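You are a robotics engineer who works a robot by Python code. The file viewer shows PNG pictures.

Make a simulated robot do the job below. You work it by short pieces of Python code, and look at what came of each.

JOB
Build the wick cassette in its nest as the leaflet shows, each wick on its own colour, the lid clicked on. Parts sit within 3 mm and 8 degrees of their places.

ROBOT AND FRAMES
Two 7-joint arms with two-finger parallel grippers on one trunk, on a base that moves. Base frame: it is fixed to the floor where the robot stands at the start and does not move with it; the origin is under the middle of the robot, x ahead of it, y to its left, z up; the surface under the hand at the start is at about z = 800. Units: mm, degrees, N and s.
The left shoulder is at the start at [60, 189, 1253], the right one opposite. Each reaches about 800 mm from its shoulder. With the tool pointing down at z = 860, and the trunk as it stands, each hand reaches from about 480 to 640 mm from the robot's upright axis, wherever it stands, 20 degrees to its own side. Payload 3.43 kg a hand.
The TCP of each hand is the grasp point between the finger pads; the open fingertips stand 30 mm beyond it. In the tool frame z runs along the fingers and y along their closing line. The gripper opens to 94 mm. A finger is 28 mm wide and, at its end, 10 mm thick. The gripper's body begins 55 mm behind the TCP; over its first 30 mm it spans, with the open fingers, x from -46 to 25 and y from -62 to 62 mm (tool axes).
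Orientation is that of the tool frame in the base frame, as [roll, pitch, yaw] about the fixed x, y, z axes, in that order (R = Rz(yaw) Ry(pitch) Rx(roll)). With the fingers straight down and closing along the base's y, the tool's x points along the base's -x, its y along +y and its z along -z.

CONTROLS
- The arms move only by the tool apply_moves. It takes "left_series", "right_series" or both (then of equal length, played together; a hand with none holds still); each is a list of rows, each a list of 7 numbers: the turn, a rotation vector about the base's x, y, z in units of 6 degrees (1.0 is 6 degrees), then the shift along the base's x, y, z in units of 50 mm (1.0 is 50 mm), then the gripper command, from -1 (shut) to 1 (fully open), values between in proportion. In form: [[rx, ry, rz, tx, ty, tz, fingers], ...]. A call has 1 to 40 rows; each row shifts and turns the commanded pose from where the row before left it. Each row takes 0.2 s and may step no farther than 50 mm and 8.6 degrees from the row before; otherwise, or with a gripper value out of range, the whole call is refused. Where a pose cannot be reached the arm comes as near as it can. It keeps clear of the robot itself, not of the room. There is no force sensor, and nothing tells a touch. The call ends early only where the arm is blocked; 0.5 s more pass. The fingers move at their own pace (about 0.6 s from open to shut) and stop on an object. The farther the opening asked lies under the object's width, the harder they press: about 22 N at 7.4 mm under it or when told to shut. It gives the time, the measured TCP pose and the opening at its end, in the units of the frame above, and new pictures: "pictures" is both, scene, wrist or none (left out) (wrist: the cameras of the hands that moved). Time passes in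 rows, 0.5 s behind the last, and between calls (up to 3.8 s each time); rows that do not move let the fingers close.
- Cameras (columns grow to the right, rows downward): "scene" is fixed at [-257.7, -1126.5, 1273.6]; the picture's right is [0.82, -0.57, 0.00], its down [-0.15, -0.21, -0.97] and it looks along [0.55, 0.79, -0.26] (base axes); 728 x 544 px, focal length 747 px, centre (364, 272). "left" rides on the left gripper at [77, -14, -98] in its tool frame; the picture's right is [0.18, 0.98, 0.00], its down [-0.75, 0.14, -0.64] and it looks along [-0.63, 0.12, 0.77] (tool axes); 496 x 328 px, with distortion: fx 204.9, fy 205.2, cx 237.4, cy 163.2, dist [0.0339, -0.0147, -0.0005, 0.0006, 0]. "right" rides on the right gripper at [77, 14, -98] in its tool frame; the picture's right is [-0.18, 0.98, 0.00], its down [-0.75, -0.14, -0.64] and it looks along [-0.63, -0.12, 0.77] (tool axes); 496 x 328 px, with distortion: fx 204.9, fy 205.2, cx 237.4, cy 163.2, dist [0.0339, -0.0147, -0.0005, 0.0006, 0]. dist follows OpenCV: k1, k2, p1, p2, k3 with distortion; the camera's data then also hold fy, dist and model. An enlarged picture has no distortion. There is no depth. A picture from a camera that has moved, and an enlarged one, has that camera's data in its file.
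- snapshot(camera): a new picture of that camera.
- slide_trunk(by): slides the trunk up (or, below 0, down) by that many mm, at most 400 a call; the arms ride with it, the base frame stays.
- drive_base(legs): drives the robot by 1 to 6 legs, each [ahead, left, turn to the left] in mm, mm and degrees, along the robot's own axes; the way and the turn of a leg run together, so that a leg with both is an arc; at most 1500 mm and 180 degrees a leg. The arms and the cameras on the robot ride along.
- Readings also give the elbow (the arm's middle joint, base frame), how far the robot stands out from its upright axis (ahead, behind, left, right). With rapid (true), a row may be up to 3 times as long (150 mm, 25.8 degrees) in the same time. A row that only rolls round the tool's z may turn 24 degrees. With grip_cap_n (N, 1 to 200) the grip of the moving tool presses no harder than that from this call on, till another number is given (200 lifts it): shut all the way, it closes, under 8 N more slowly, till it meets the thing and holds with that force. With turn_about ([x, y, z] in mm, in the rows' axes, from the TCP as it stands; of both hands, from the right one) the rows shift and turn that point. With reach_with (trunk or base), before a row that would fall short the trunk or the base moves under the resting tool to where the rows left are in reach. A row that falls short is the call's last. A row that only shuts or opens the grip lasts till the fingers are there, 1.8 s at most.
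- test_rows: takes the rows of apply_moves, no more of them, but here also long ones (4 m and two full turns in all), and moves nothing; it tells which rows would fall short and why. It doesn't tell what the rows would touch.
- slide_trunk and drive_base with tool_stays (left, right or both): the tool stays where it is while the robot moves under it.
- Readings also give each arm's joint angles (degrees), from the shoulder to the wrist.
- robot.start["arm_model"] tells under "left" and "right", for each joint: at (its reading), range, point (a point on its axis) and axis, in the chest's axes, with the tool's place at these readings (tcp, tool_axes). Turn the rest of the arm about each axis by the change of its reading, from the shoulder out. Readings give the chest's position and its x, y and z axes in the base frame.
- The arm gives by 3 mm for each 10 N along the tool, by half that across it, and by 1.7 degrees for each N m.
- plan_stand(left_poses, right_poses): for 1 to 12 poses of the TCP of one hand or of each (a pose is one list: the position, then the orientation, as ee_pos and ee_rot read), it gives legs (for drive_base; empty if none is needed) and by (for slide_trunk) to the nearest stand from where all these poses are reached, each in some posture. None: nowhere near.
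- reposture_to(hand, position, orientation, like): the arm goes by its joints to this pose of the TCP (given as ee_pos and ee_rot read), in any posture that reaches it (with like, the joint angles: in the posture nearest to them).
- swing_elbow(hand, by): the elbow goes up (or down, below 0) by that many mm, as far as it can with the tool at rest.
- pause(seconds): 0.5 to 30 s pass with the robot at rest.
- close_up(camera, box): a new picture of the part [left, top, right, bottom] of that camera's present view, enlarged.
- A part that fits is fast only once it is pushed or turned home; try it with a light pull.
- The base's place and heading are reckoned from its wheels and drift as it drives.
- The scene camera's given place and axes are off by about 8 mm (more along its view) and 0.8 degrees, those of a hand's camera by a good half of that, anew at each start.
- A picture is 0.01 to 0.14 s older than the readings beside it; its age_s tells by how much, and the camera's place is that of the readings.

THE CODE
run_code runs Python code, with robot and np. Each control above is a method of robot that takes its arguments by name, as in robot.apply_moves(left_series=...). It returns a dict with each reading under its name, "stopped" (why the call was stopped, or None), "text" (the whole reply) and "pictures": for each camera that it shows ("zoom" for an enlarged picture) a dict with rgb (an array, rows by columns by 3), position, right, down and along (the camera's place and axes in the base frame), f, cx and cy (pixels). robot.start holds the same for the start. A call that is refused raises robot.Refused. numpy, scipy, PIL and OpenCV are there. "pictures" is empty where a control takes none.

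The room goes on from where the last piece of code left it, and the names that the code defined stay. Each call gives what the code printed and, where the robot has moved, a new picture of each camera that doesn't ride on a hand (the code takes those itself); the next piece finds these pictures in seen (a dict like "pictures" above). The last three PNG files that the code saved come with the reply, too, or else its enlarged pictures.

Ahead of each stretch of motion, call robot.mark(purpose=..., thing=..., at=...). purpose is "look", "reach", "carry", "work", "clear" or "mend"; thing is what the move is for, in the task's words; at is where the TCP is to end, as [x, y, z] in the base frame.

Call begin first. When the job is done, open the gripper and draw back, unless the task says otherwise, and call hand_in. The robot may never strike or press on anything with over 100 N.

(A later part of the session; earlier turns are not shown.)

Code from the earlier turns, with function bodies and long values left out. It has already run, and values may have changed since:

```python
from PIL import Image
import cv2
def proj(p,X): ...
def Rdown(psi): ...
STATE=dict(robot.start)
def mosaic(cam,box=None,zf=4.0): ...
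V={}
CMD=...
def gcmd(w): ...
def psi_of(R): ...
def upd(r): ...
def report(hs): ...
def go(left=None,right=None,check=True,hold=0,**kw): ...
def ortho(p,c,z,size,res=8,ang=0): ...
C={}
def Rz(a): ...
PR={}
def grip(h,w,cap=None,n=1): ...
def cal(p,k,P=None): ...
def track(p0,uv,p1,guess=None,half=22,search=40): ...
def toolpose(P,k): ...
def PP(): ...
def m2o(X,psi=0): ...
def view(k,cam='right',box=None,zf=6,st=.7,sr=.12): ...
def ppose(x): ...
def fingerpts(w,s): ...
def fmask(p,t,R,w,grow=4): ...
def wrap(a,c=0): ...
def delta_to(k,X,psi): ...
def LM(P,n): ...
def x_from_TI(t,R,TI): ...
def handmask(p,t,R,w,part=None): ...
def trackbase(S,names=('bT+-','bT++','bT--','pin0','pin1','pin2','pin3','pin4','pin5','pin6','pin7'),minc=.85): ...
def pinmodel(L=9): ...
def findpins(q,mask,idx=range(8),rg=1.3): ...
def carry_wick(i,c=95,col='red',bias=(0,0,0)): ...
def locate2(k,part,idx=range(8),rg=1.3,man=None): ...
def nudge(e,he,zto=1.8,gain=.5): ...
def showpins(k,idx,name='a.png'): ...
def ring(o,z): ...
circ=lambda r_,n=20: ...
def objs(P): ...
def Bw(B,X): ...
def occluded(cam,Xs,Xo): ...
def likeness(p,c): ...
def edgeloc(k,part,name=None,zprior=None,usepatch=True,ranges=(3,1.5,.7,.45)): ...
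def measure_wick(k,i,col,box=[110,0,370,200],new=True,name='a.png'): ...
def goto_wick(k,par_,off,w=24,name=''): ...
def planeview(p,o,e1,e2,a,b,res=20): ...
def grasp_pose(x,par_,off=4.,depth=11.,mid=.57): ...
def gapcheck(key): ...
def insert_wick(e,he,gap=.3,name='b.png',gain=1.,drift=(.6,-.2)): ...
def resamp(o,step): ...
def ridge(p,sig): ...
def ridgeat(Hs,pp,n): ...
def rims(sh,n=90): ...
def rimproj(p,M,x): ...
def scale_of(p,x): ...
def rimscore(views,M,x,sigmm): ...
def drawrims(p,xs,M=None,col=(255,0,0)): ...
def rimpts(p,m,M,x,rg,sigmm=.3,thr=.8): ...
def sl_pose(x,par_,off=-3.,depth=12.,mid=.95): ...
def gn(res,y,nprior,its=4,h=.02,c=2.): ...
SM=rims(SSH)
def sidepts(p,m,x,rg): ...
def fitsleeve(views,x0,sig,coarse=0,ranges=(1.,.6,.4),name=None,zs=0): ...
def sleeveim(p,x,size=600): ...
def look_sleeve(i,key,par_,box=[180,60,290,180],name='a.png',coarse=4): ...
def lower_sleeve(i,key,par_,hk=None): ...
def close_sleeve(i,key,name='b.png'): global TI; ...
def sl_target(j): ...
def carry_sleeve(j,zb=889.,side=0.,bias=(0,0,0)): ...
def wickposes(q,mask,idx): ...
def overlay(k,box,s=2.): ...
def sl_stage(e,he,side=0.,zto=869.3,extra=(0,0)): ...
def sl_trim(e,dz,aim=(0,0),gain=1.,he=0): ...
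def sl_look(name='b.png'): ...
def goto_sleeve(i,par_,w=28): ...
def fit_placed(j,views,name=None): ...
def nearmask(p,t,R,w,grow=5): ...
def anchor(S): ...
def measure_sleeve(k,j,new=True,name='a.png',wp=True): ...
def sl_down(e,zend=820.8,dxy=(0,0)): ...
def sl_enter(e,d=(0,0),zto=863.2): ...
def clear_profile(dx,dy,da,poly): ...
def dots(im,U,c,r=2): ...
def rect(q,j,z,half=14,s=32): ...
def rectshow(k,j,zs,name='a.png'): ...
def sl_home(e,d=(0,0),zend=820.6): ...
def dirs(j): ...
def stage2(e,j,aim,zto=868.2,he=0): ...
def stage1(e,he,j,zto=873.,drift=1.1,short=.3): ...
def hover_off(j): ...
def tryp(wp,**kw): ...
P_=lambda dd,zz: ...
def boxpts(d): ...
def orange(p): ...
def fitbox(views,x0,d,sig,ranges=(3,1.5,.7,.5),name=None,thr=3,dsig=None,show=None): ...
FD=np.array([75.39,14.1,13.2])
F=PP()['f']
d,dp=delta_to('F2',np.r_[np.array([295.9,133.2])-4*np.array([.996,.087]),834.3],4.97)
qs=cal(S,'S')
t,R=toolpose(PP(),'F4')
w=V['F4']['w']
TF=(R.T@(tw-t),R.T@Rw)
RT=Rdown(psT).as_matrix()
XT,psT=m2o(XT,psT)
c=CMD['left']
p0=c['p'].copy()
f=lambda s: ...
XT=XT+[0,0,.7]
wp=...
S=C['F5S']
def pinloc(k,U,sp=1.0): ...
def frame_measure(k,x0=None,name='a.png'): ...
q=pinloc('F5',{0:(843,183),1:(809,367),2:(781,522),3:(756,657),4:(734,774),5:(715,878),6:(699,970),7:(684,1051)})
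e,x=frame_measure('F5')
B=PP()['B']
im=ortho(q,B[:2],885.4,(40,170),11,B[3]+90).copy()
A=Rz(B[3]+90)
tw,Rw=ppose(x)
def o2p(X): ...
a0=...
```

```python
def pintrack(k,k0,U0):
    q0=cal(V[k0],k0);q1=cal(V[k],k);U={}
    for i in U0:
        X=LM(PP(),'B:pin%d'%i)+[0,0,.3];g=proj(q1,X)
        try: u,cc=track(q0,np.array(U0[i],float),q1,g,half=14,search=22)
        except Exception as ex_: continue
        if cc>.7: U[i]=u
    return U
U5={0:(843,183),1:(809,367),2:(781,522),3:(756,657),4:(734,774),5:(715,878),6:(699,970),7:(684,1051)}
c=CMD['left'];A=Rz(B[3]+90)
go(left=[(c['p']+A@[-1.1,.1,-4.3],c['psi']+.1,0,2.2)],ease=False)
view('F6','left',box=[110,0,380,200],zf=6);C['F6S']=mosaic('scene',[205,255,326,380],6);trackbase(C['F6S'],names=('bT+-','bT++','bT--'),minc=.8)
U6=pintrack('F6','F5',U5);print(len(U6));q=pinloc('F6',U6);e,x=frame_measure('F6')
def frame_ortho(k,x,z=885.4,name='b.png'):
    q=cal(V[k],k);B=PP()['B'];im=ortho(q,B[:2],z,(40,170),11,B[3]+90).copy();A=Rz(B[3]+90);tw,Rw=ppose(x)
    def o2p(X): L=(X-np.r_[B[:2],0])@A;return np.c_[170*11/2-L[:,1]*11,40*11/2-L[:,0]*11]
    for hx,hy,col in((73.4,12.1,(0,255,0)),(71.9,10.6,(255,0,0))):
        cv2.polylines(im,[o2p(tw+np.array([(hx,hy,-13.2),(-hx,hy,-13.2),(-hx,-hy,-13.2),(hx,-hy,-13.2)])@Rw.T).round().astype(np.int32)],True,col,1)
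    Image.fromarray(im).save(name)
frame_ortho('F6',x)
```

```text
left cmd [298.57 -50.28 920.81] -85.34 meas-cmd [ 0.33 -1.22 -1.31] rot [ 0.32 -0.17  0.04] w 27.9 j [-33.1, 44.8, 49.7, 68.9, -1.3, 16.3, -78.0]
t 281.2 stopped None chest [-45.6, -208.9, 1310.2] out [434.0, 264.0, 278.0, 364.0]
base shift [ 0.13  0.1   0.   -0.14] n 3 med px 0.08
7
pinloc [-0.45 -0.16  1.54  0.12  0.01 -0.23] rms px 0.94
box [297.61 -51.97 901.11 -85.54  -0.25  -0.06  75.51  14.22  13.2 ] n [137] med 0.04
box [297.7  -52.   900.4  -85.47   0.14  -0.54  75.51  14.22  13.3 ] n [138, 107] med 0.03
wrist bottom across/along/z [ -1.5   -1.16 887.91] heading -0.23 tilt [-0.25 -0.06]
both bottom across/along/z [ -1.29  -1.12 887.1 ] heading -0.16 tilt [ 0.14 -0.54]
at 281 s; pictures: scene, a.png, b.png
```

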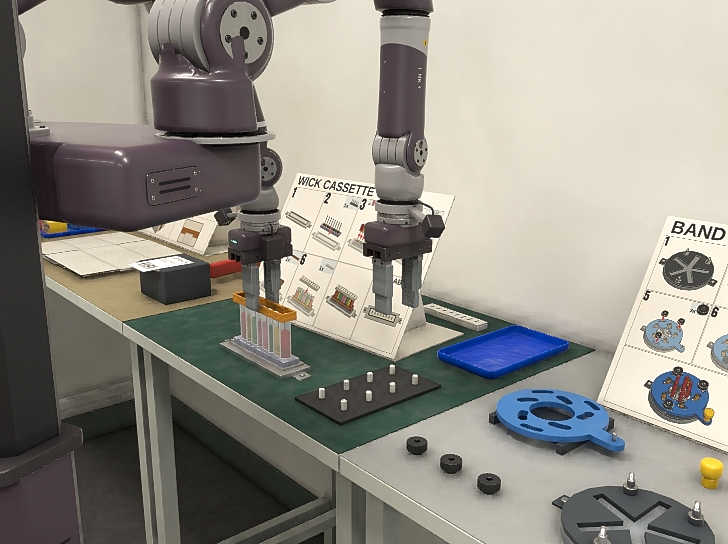

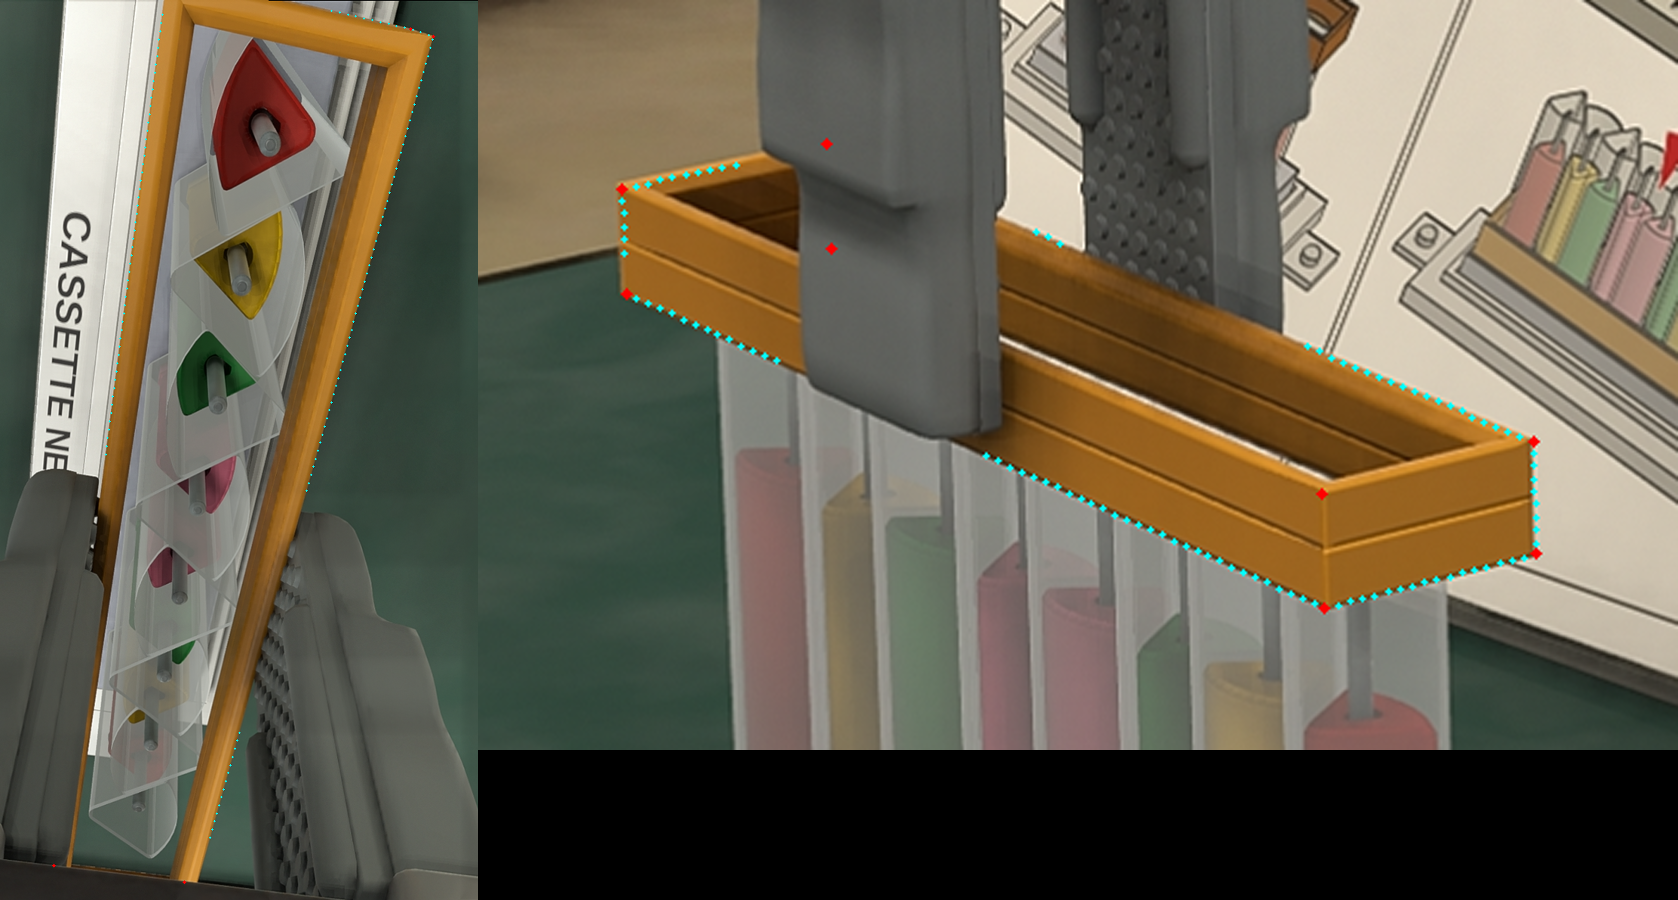

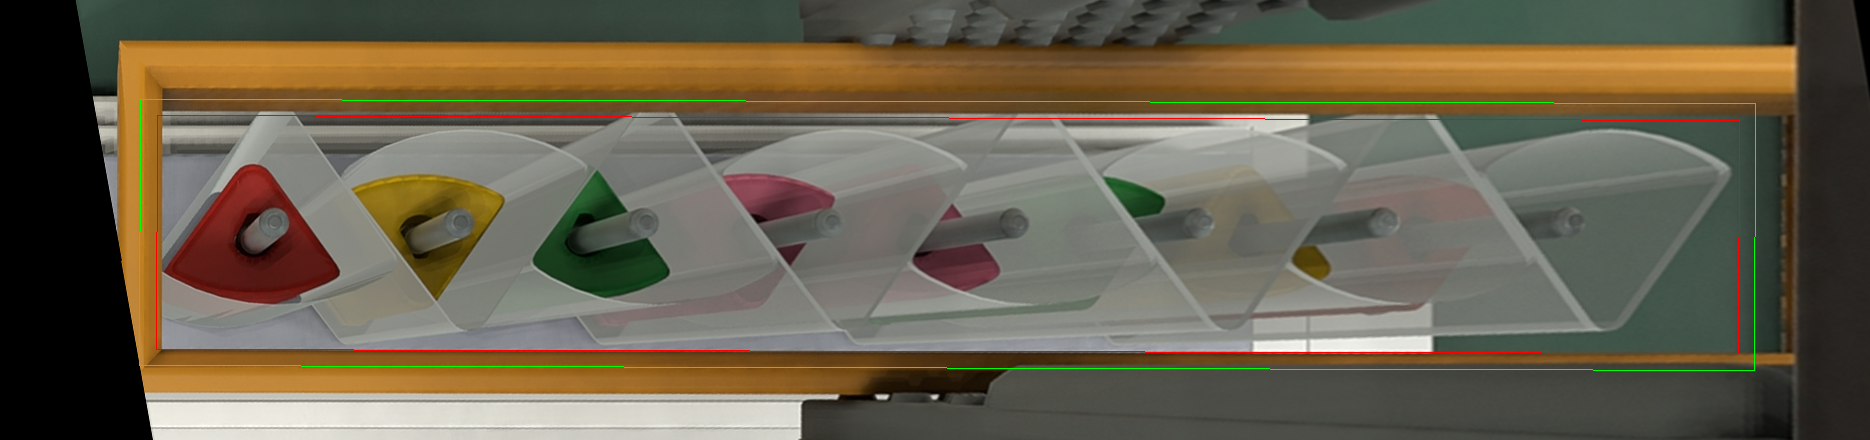

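```python
def fstep(k,d,v=.8,dpsi=0):
    c=CMD['left'];A=Rz(PP()['B'][3]+90)
    go(left=[(c['p']+A@np.array(d,float),c['psi']+dpsi,0,v)],ease=False)
    view(k,'left',box=[110,0,380,200],zf=6);C[k+'S']=mosaic('scene',[205,255,326,380],6);trackbase(C[k+'S'],names=('bT+-','bT++','bT--'),minc=.8)
    U=pintrack(k,'F5',U5);print(len(U));pinloc(k,U);e,x=frame_measure(k);frame_ortho(k,x);return e,x
e,x=fstep('F7',[1.6,.2,-.4])
```

```text
left cmd [300.15 -49.95 920.41] -85.34 meas-cmd [-0.35 -0.85  0.19] rot [ 0.31 -0.07  0.14] w 27.9 j [-32.9, 45.1, 49.6, 68.6, -1.3, 16.5, -78.2]
t 281.9 stopped None chest [-45.5, -208.8, 1310.2] out [435.0, 264.0, 278.0, 364.0]
base shift [ 0.13  0.1   0.   -0.14] n 3 med px 0.06
7
pinloc [-0.84 -0.43  0.64  0.17  0.02 -0.32] rms px 0.96
box [298.64 -51.72 900.15 -85.53  -0.17   0.04  75.51  14.22  13.2 ] n [137] med 0.03
box [298.72 -51.78 899.32 -85.47   0.24  -0.6   75.51  14.22  13.3 ] n [138, 109] med 0.06
wrist bottom across/along/z [ -0.48  -0.98 886.95] heading -0.22 tilt [-0.17  0.04]
both bottom across/along/z [ -0.24  -0.96 886.02] heading -0.16 tilt [ 0.24 -0.6 ]
at 282 s; pictures: scene, a.png, b.png
```

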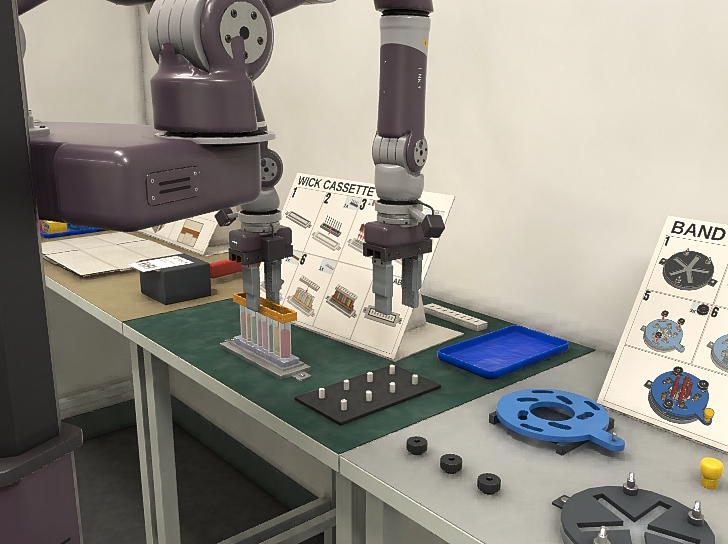

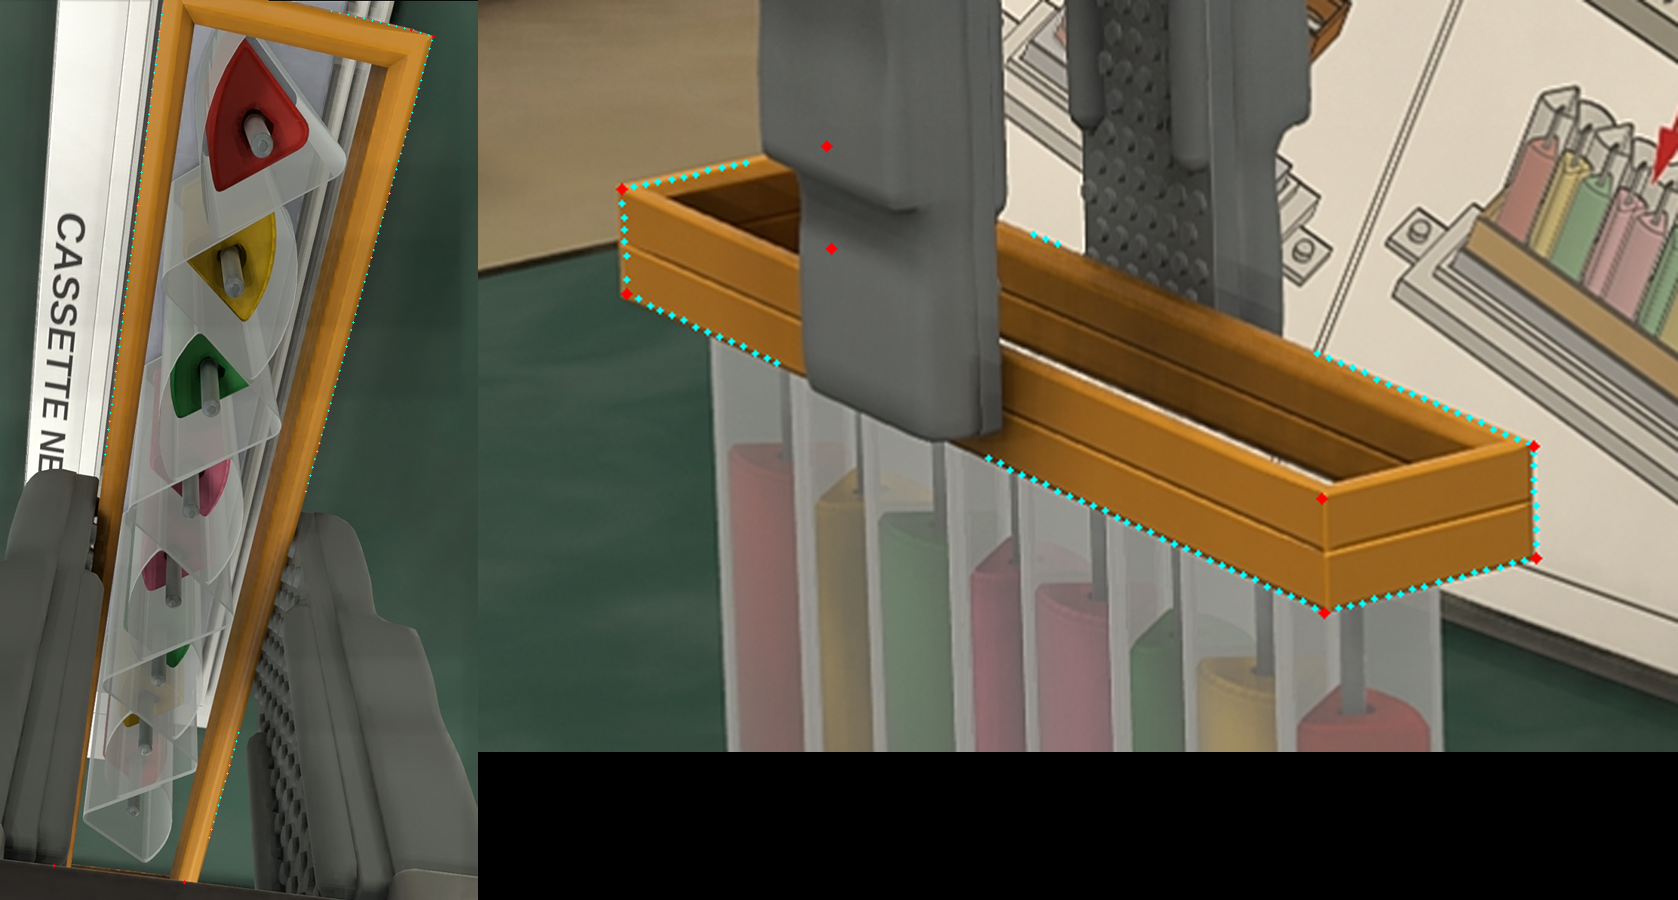

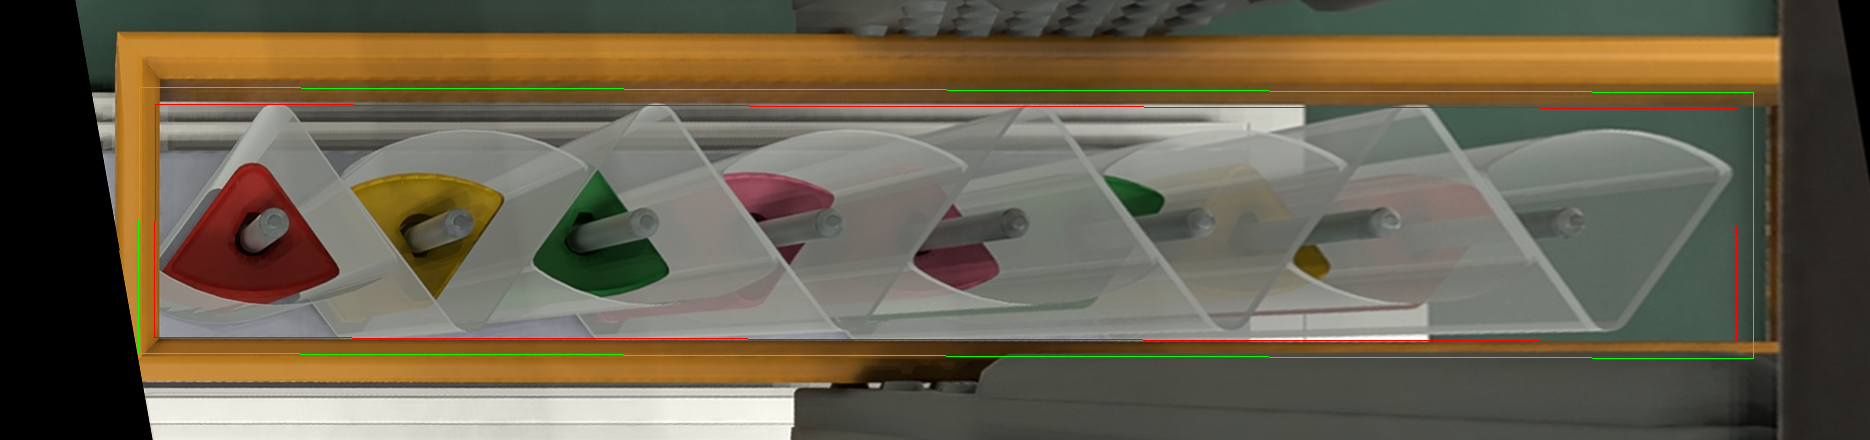

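```python
c=CMD['left'];A=Rz(PP()['B'][3]+90)
go(left=[(c['p']+A@[.6,.1,-.8],c['psi'],0,1.1),(c['p']+A@[.8,.1,-7],c['psi'],0,1.6)],ease=False)
k='F8';view(k,'left',box=[110,0,380,200],zf=6);C[k+'S']=mosaic('scene',[205,255,326,380],6);trackbase(C[k+'S'],names=('bT+-','bT++','bT--'),minc=.8)
U=pintrack(k,'F5',U5);print(len(U));pinloc(k,U);e,x=frame_measure(k);frame_ortho(k,x)
```

```text
left cmd [300.94 -49.78 913.41] -85.34 meas-cmd [ 1.26 -2.02 -0.21] rot [ 0.22 -0.18 -0.06] w 27.9 j [-33.0, 46.7, 49.3, 67.5, -1.3, 16.2, -78.0]
t 283.3 stopped None chest [-45.5, -208.8, 1310.2] out [436.0, 264.0, 278.0, 364.0]
base shift [ 0.13  0.14  0.   -0.14] n 3 med px 0.14
7
pinloc [-0.99  0.63  1.9   0.1   0.01 -0.22] rms px 6.26
box [300.11 -51.32 893.57 -85.62  -0.36  -0.07  75.51  14.22  13.2 ] n [137] med 0.04
box [300.22 -51.38 892.79 -85.52   0.13  -0.6   75.51  14.22  13.3 ] n [138, 106] med 0.03
wrist bottom across/along/z [  1.04  -0.77 880.37] heading -0.30 tilt [-0.36 -0.07]
both bottom across/along/z [  1.28  -0.74 879.49] heading -0.20 tilt [ 0.13 -0.6 ]
at 283 s; pictures: scene, a.png, b.png
```

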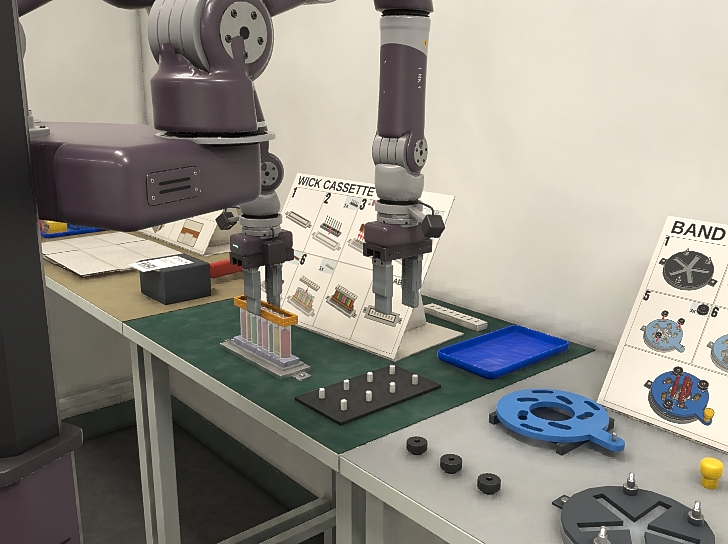

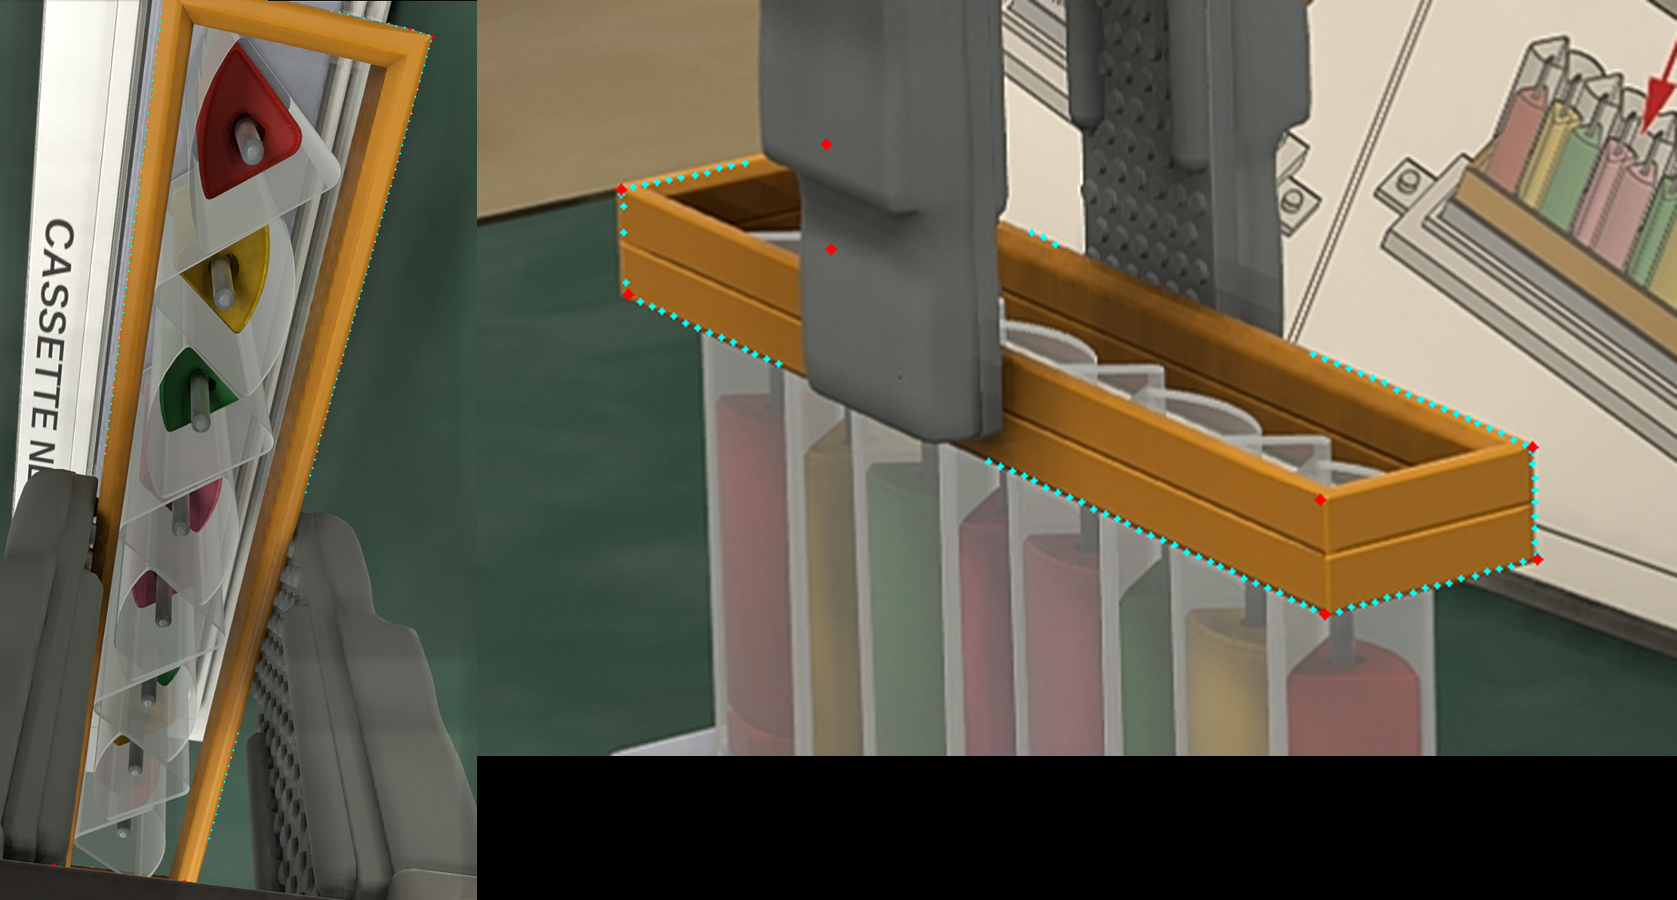

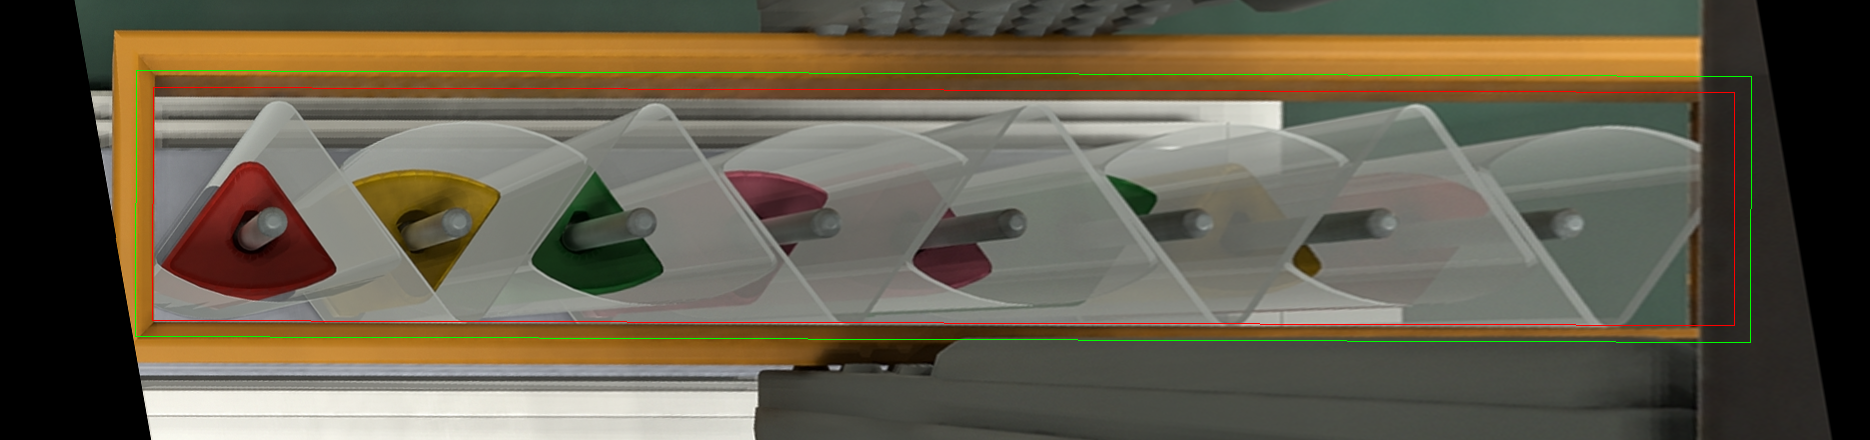

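```python
c=CMD['left'];A=Rz(PP()['B'][3]+90);dz=e[2]-820.9
go(left=[(c['p']+A@[-.4,.1,-10],c['psi']+.1,0,5),(c['p']+A@[-.5,.3,-dz+7],c['psi']+.15,0,8),(c['p']+A@[-.5,.3,-dz],c['psi']+.15,0,2.6)],ease=False)
k='F9';view(k,'left',box=[110,0,380,200],zf=6);C[k+'S']=mosaic('scene',[205,285,326,385],6);e,x=frame_measure(k);S=C[k+'S'];Image.fromarray(S['rgb']).resize((S['rgb'].shape[1]*2,S['rgb'].shape[0]*2),Image.LANCZOS).save('b.png')
```

```text
left cmd [300.42 -49.52 854.82] -85.19 meas-cmd [ 0.28 -1.58  0.98] rot [ 0.42 -0.17 -0.11] w 27.9 j [-32.9, 58.8, 47.5, 59.3, -1.5, 14.1, -78.0]
t 285.6 stopped None chest [-45.4, -208.8, 1310.2] out [436.0, 264.0, 278.0, 364.0]
box [300.58 -50.96 834.8  -85.11  -0.32  -0.08  75.51  14.22  13.2 ] n [91] med 0.03
box [300.16 -50.92 834.81 -85.52  -0.25  -0.08  75.51  14.22  13.3 ] n [90, 79] med 0.14
wrist bottom across/along/z [  1.55  -0.45 821.6 ] heading 0.21 tilt [-0.32 -0.08]
both bottom across/along/z [  1.13  -0.35 821.51] heading -0.21 tilt [-0.25 -0.08]
at 286 s; pictures: scene, a.png, b.png
```

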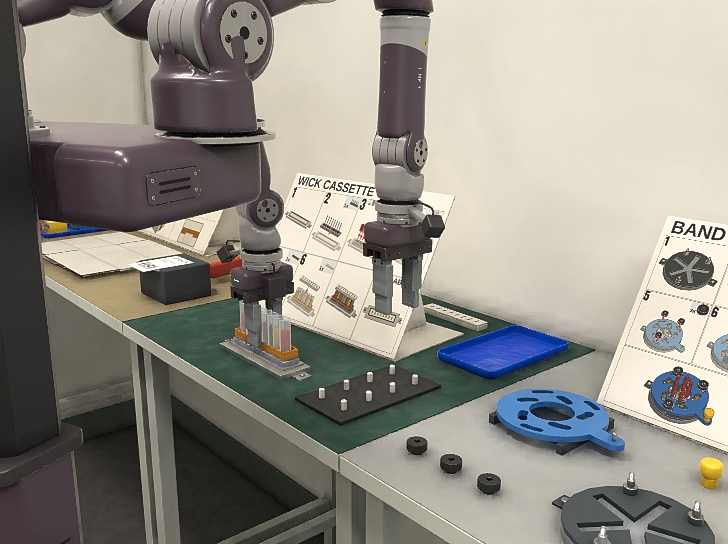

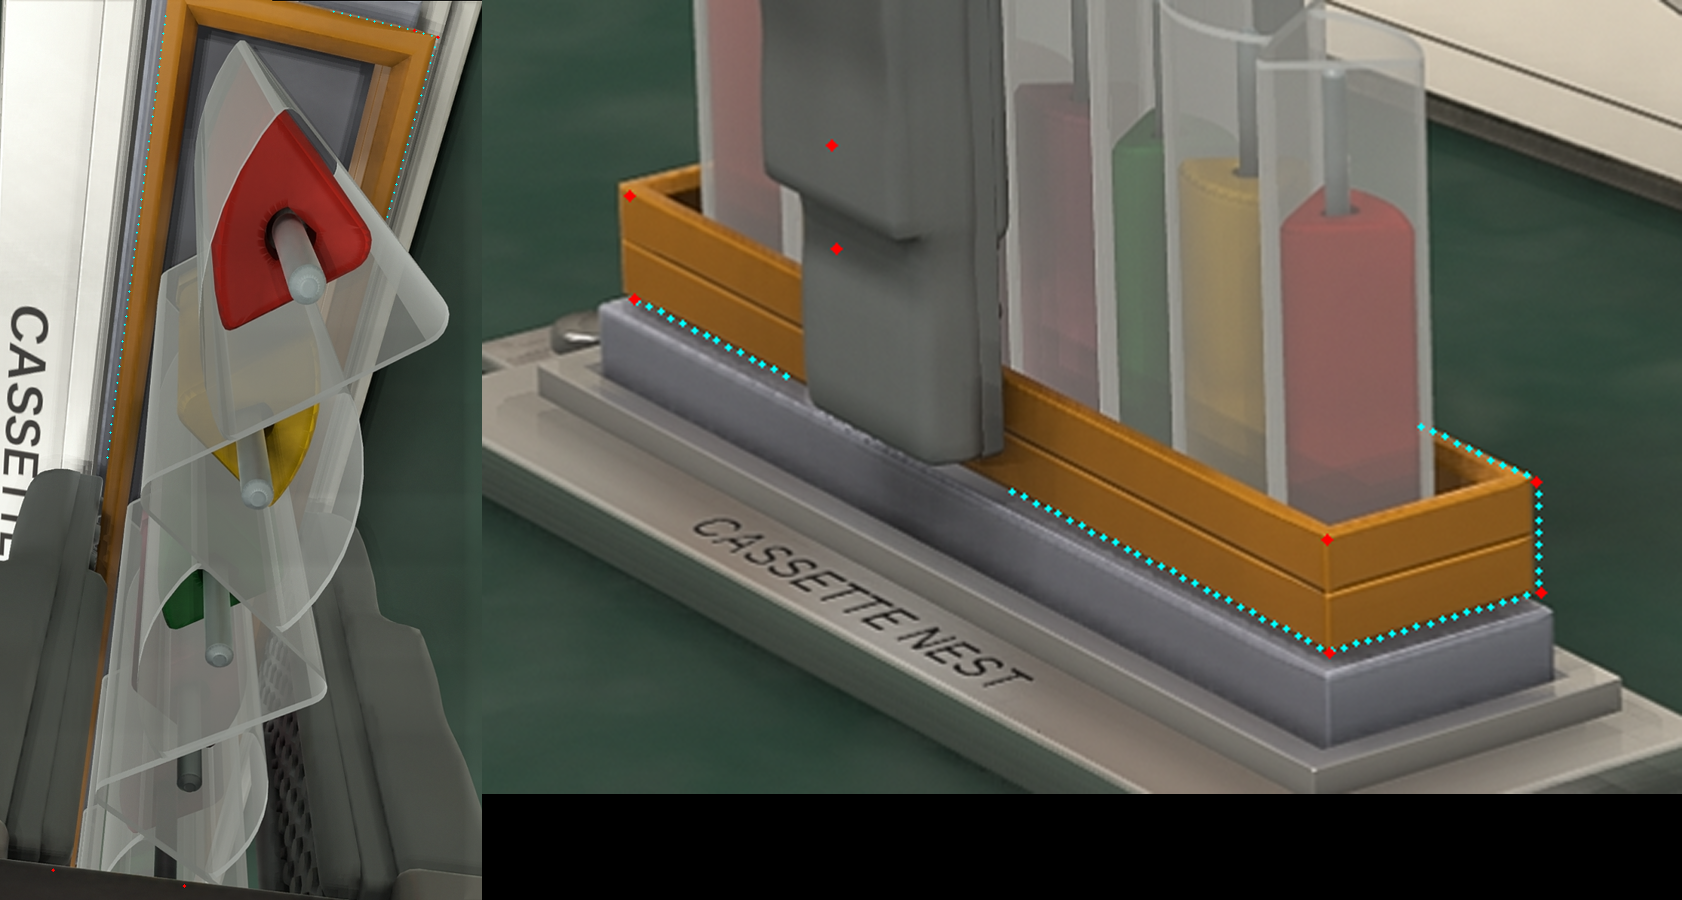

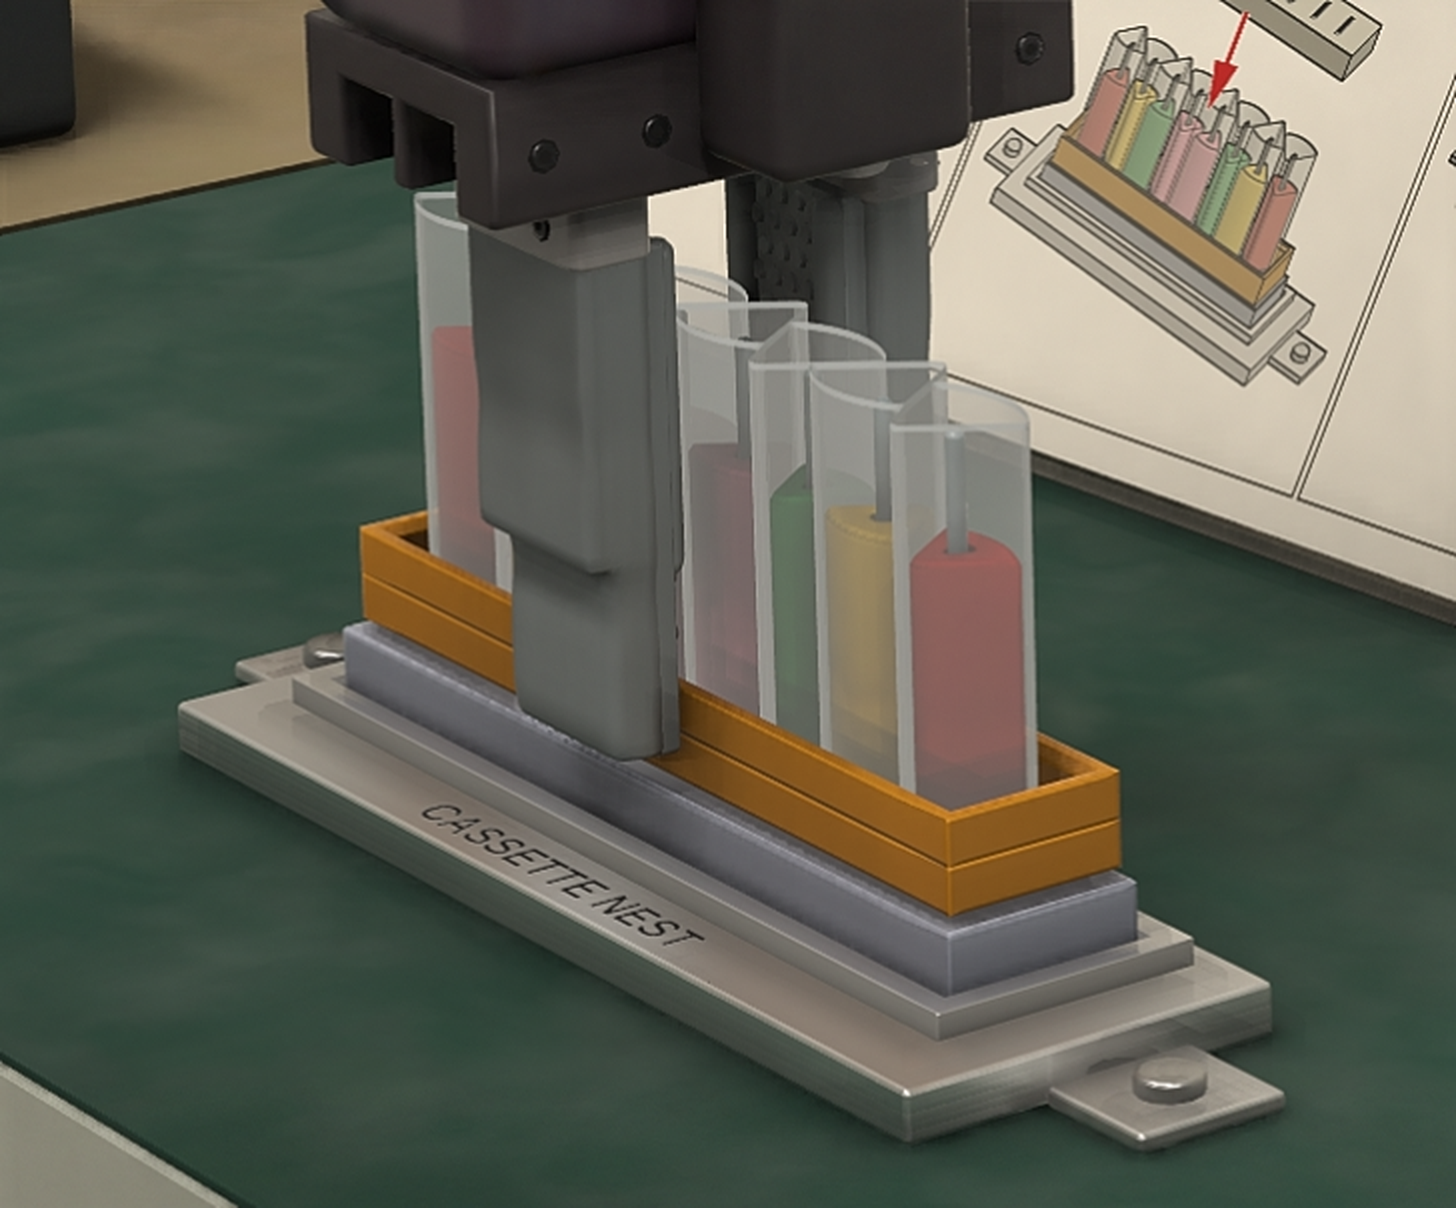

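```python
c=CMD['left'];robot.mark(purpose='clear',thing='orange frame on the base',at=list(map(float,c['p']+[0,0,-1.6])))
r=robot.apply_moves(left_series=[[0,0,0,0,0,-1.6/50,-1],[0,0,0,0,0,0,gcmd(40)]]);upd(r);c['p']=c['p']+[0,0,-1.6];c['w']=40.;report(['left'])
S=mosaic('scene',[395,275,500,365],6);C['lidS']=S;Image.fromarray(S['rgb']).resize((S['rgb'].shape[1]*2,S['rgb'].shape[0]*2),Image.LANCZOS).save('a.png')
q=view('P0','right',zf=3);Image.fromarray(q['rgb']).save('b.png')
S=mosaic('scene',[290,255,410,355],6);Image.fromarray(S['rgb']).resize((S['rgb'].shape[1]*2,S['rgb'].shape[0]*2),Image.LANCZOS).save('c.png')
am=robot.start['arm_model'];print(am['right']);print(STATE['chest position'],STATE['chest axes'],STATE['robot x, y, heading'],STATE['trunk travel left (down, up)'],STATE['right_elbow'],STATE['left_elbow'])
```

```text
left cmd [300.42 -49.52 853.22] -85.19 meas-cmd [-0.02 -0.78 -0.12] rot [ 0.32 -0.17 -0.31] w 39.9 j [-32.8, 59.3, 47.4, 58.9, -1.6, 14.1, -77.9]
t 286.3 stopped None chest [-45.4, -208.8, 1310.2] out [435.0, 264.0, 278.0, 364.0]
{'at': [26.83, -1.28, 17.66, 131.18, 0.0, 32.44, -26.83], 'range': [[-129.0, 129.0], [-18.0, 155.0], [-26.0, 95.0], [2.0, 147.0], [-164.0, 164.0], [-115.0, 55.0], [-172.0, 172.0]], 'point': [[58.7, -187.6, -99.3], [58.6, -187.5, 0.7], [55.3, -185.8, 159.4], [124.8, -220.8, 302.0], [192.4, -255.1, 247.7], [280.6, -299.7, 92.6], [280.7, -299.8, 22.6]], 'axis': [[0.0011, -0.001, -1.0], [0.4513, 0.8924, -0.0004], [0.4513, 0.8924, -0.0004], [0.4513, 0.8924, -0.0004], [0.4796, -0.243, -0.8432], [0.4513, 0.8924, -0.0005], [0.0011, -0.001, -1.0]], 'slides': [False, False, False, False, False, False, False], 'tcp': [280.8, -300.0, -112.4], 'tool_axes': [[-1.0, 0.0, -0.0011], [0.0, 1.0, -0.001], [0.0011, -0.001, -1.0]]}
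[-45.4, -208.8, 1310.2] [[0.8916, 0.4529, -0.002], [-0.4529, 0.8916, 0.0011], [0.0022, -0.0001, 1.0]] [-48.0, -209.7, 27.0] [-881.0, 109.0] [377.0, -287.5, 1436.2] [194.9, -39.3, 1311.6]
at 286 s; pictures: scene, a.png, b.png, c.png
```

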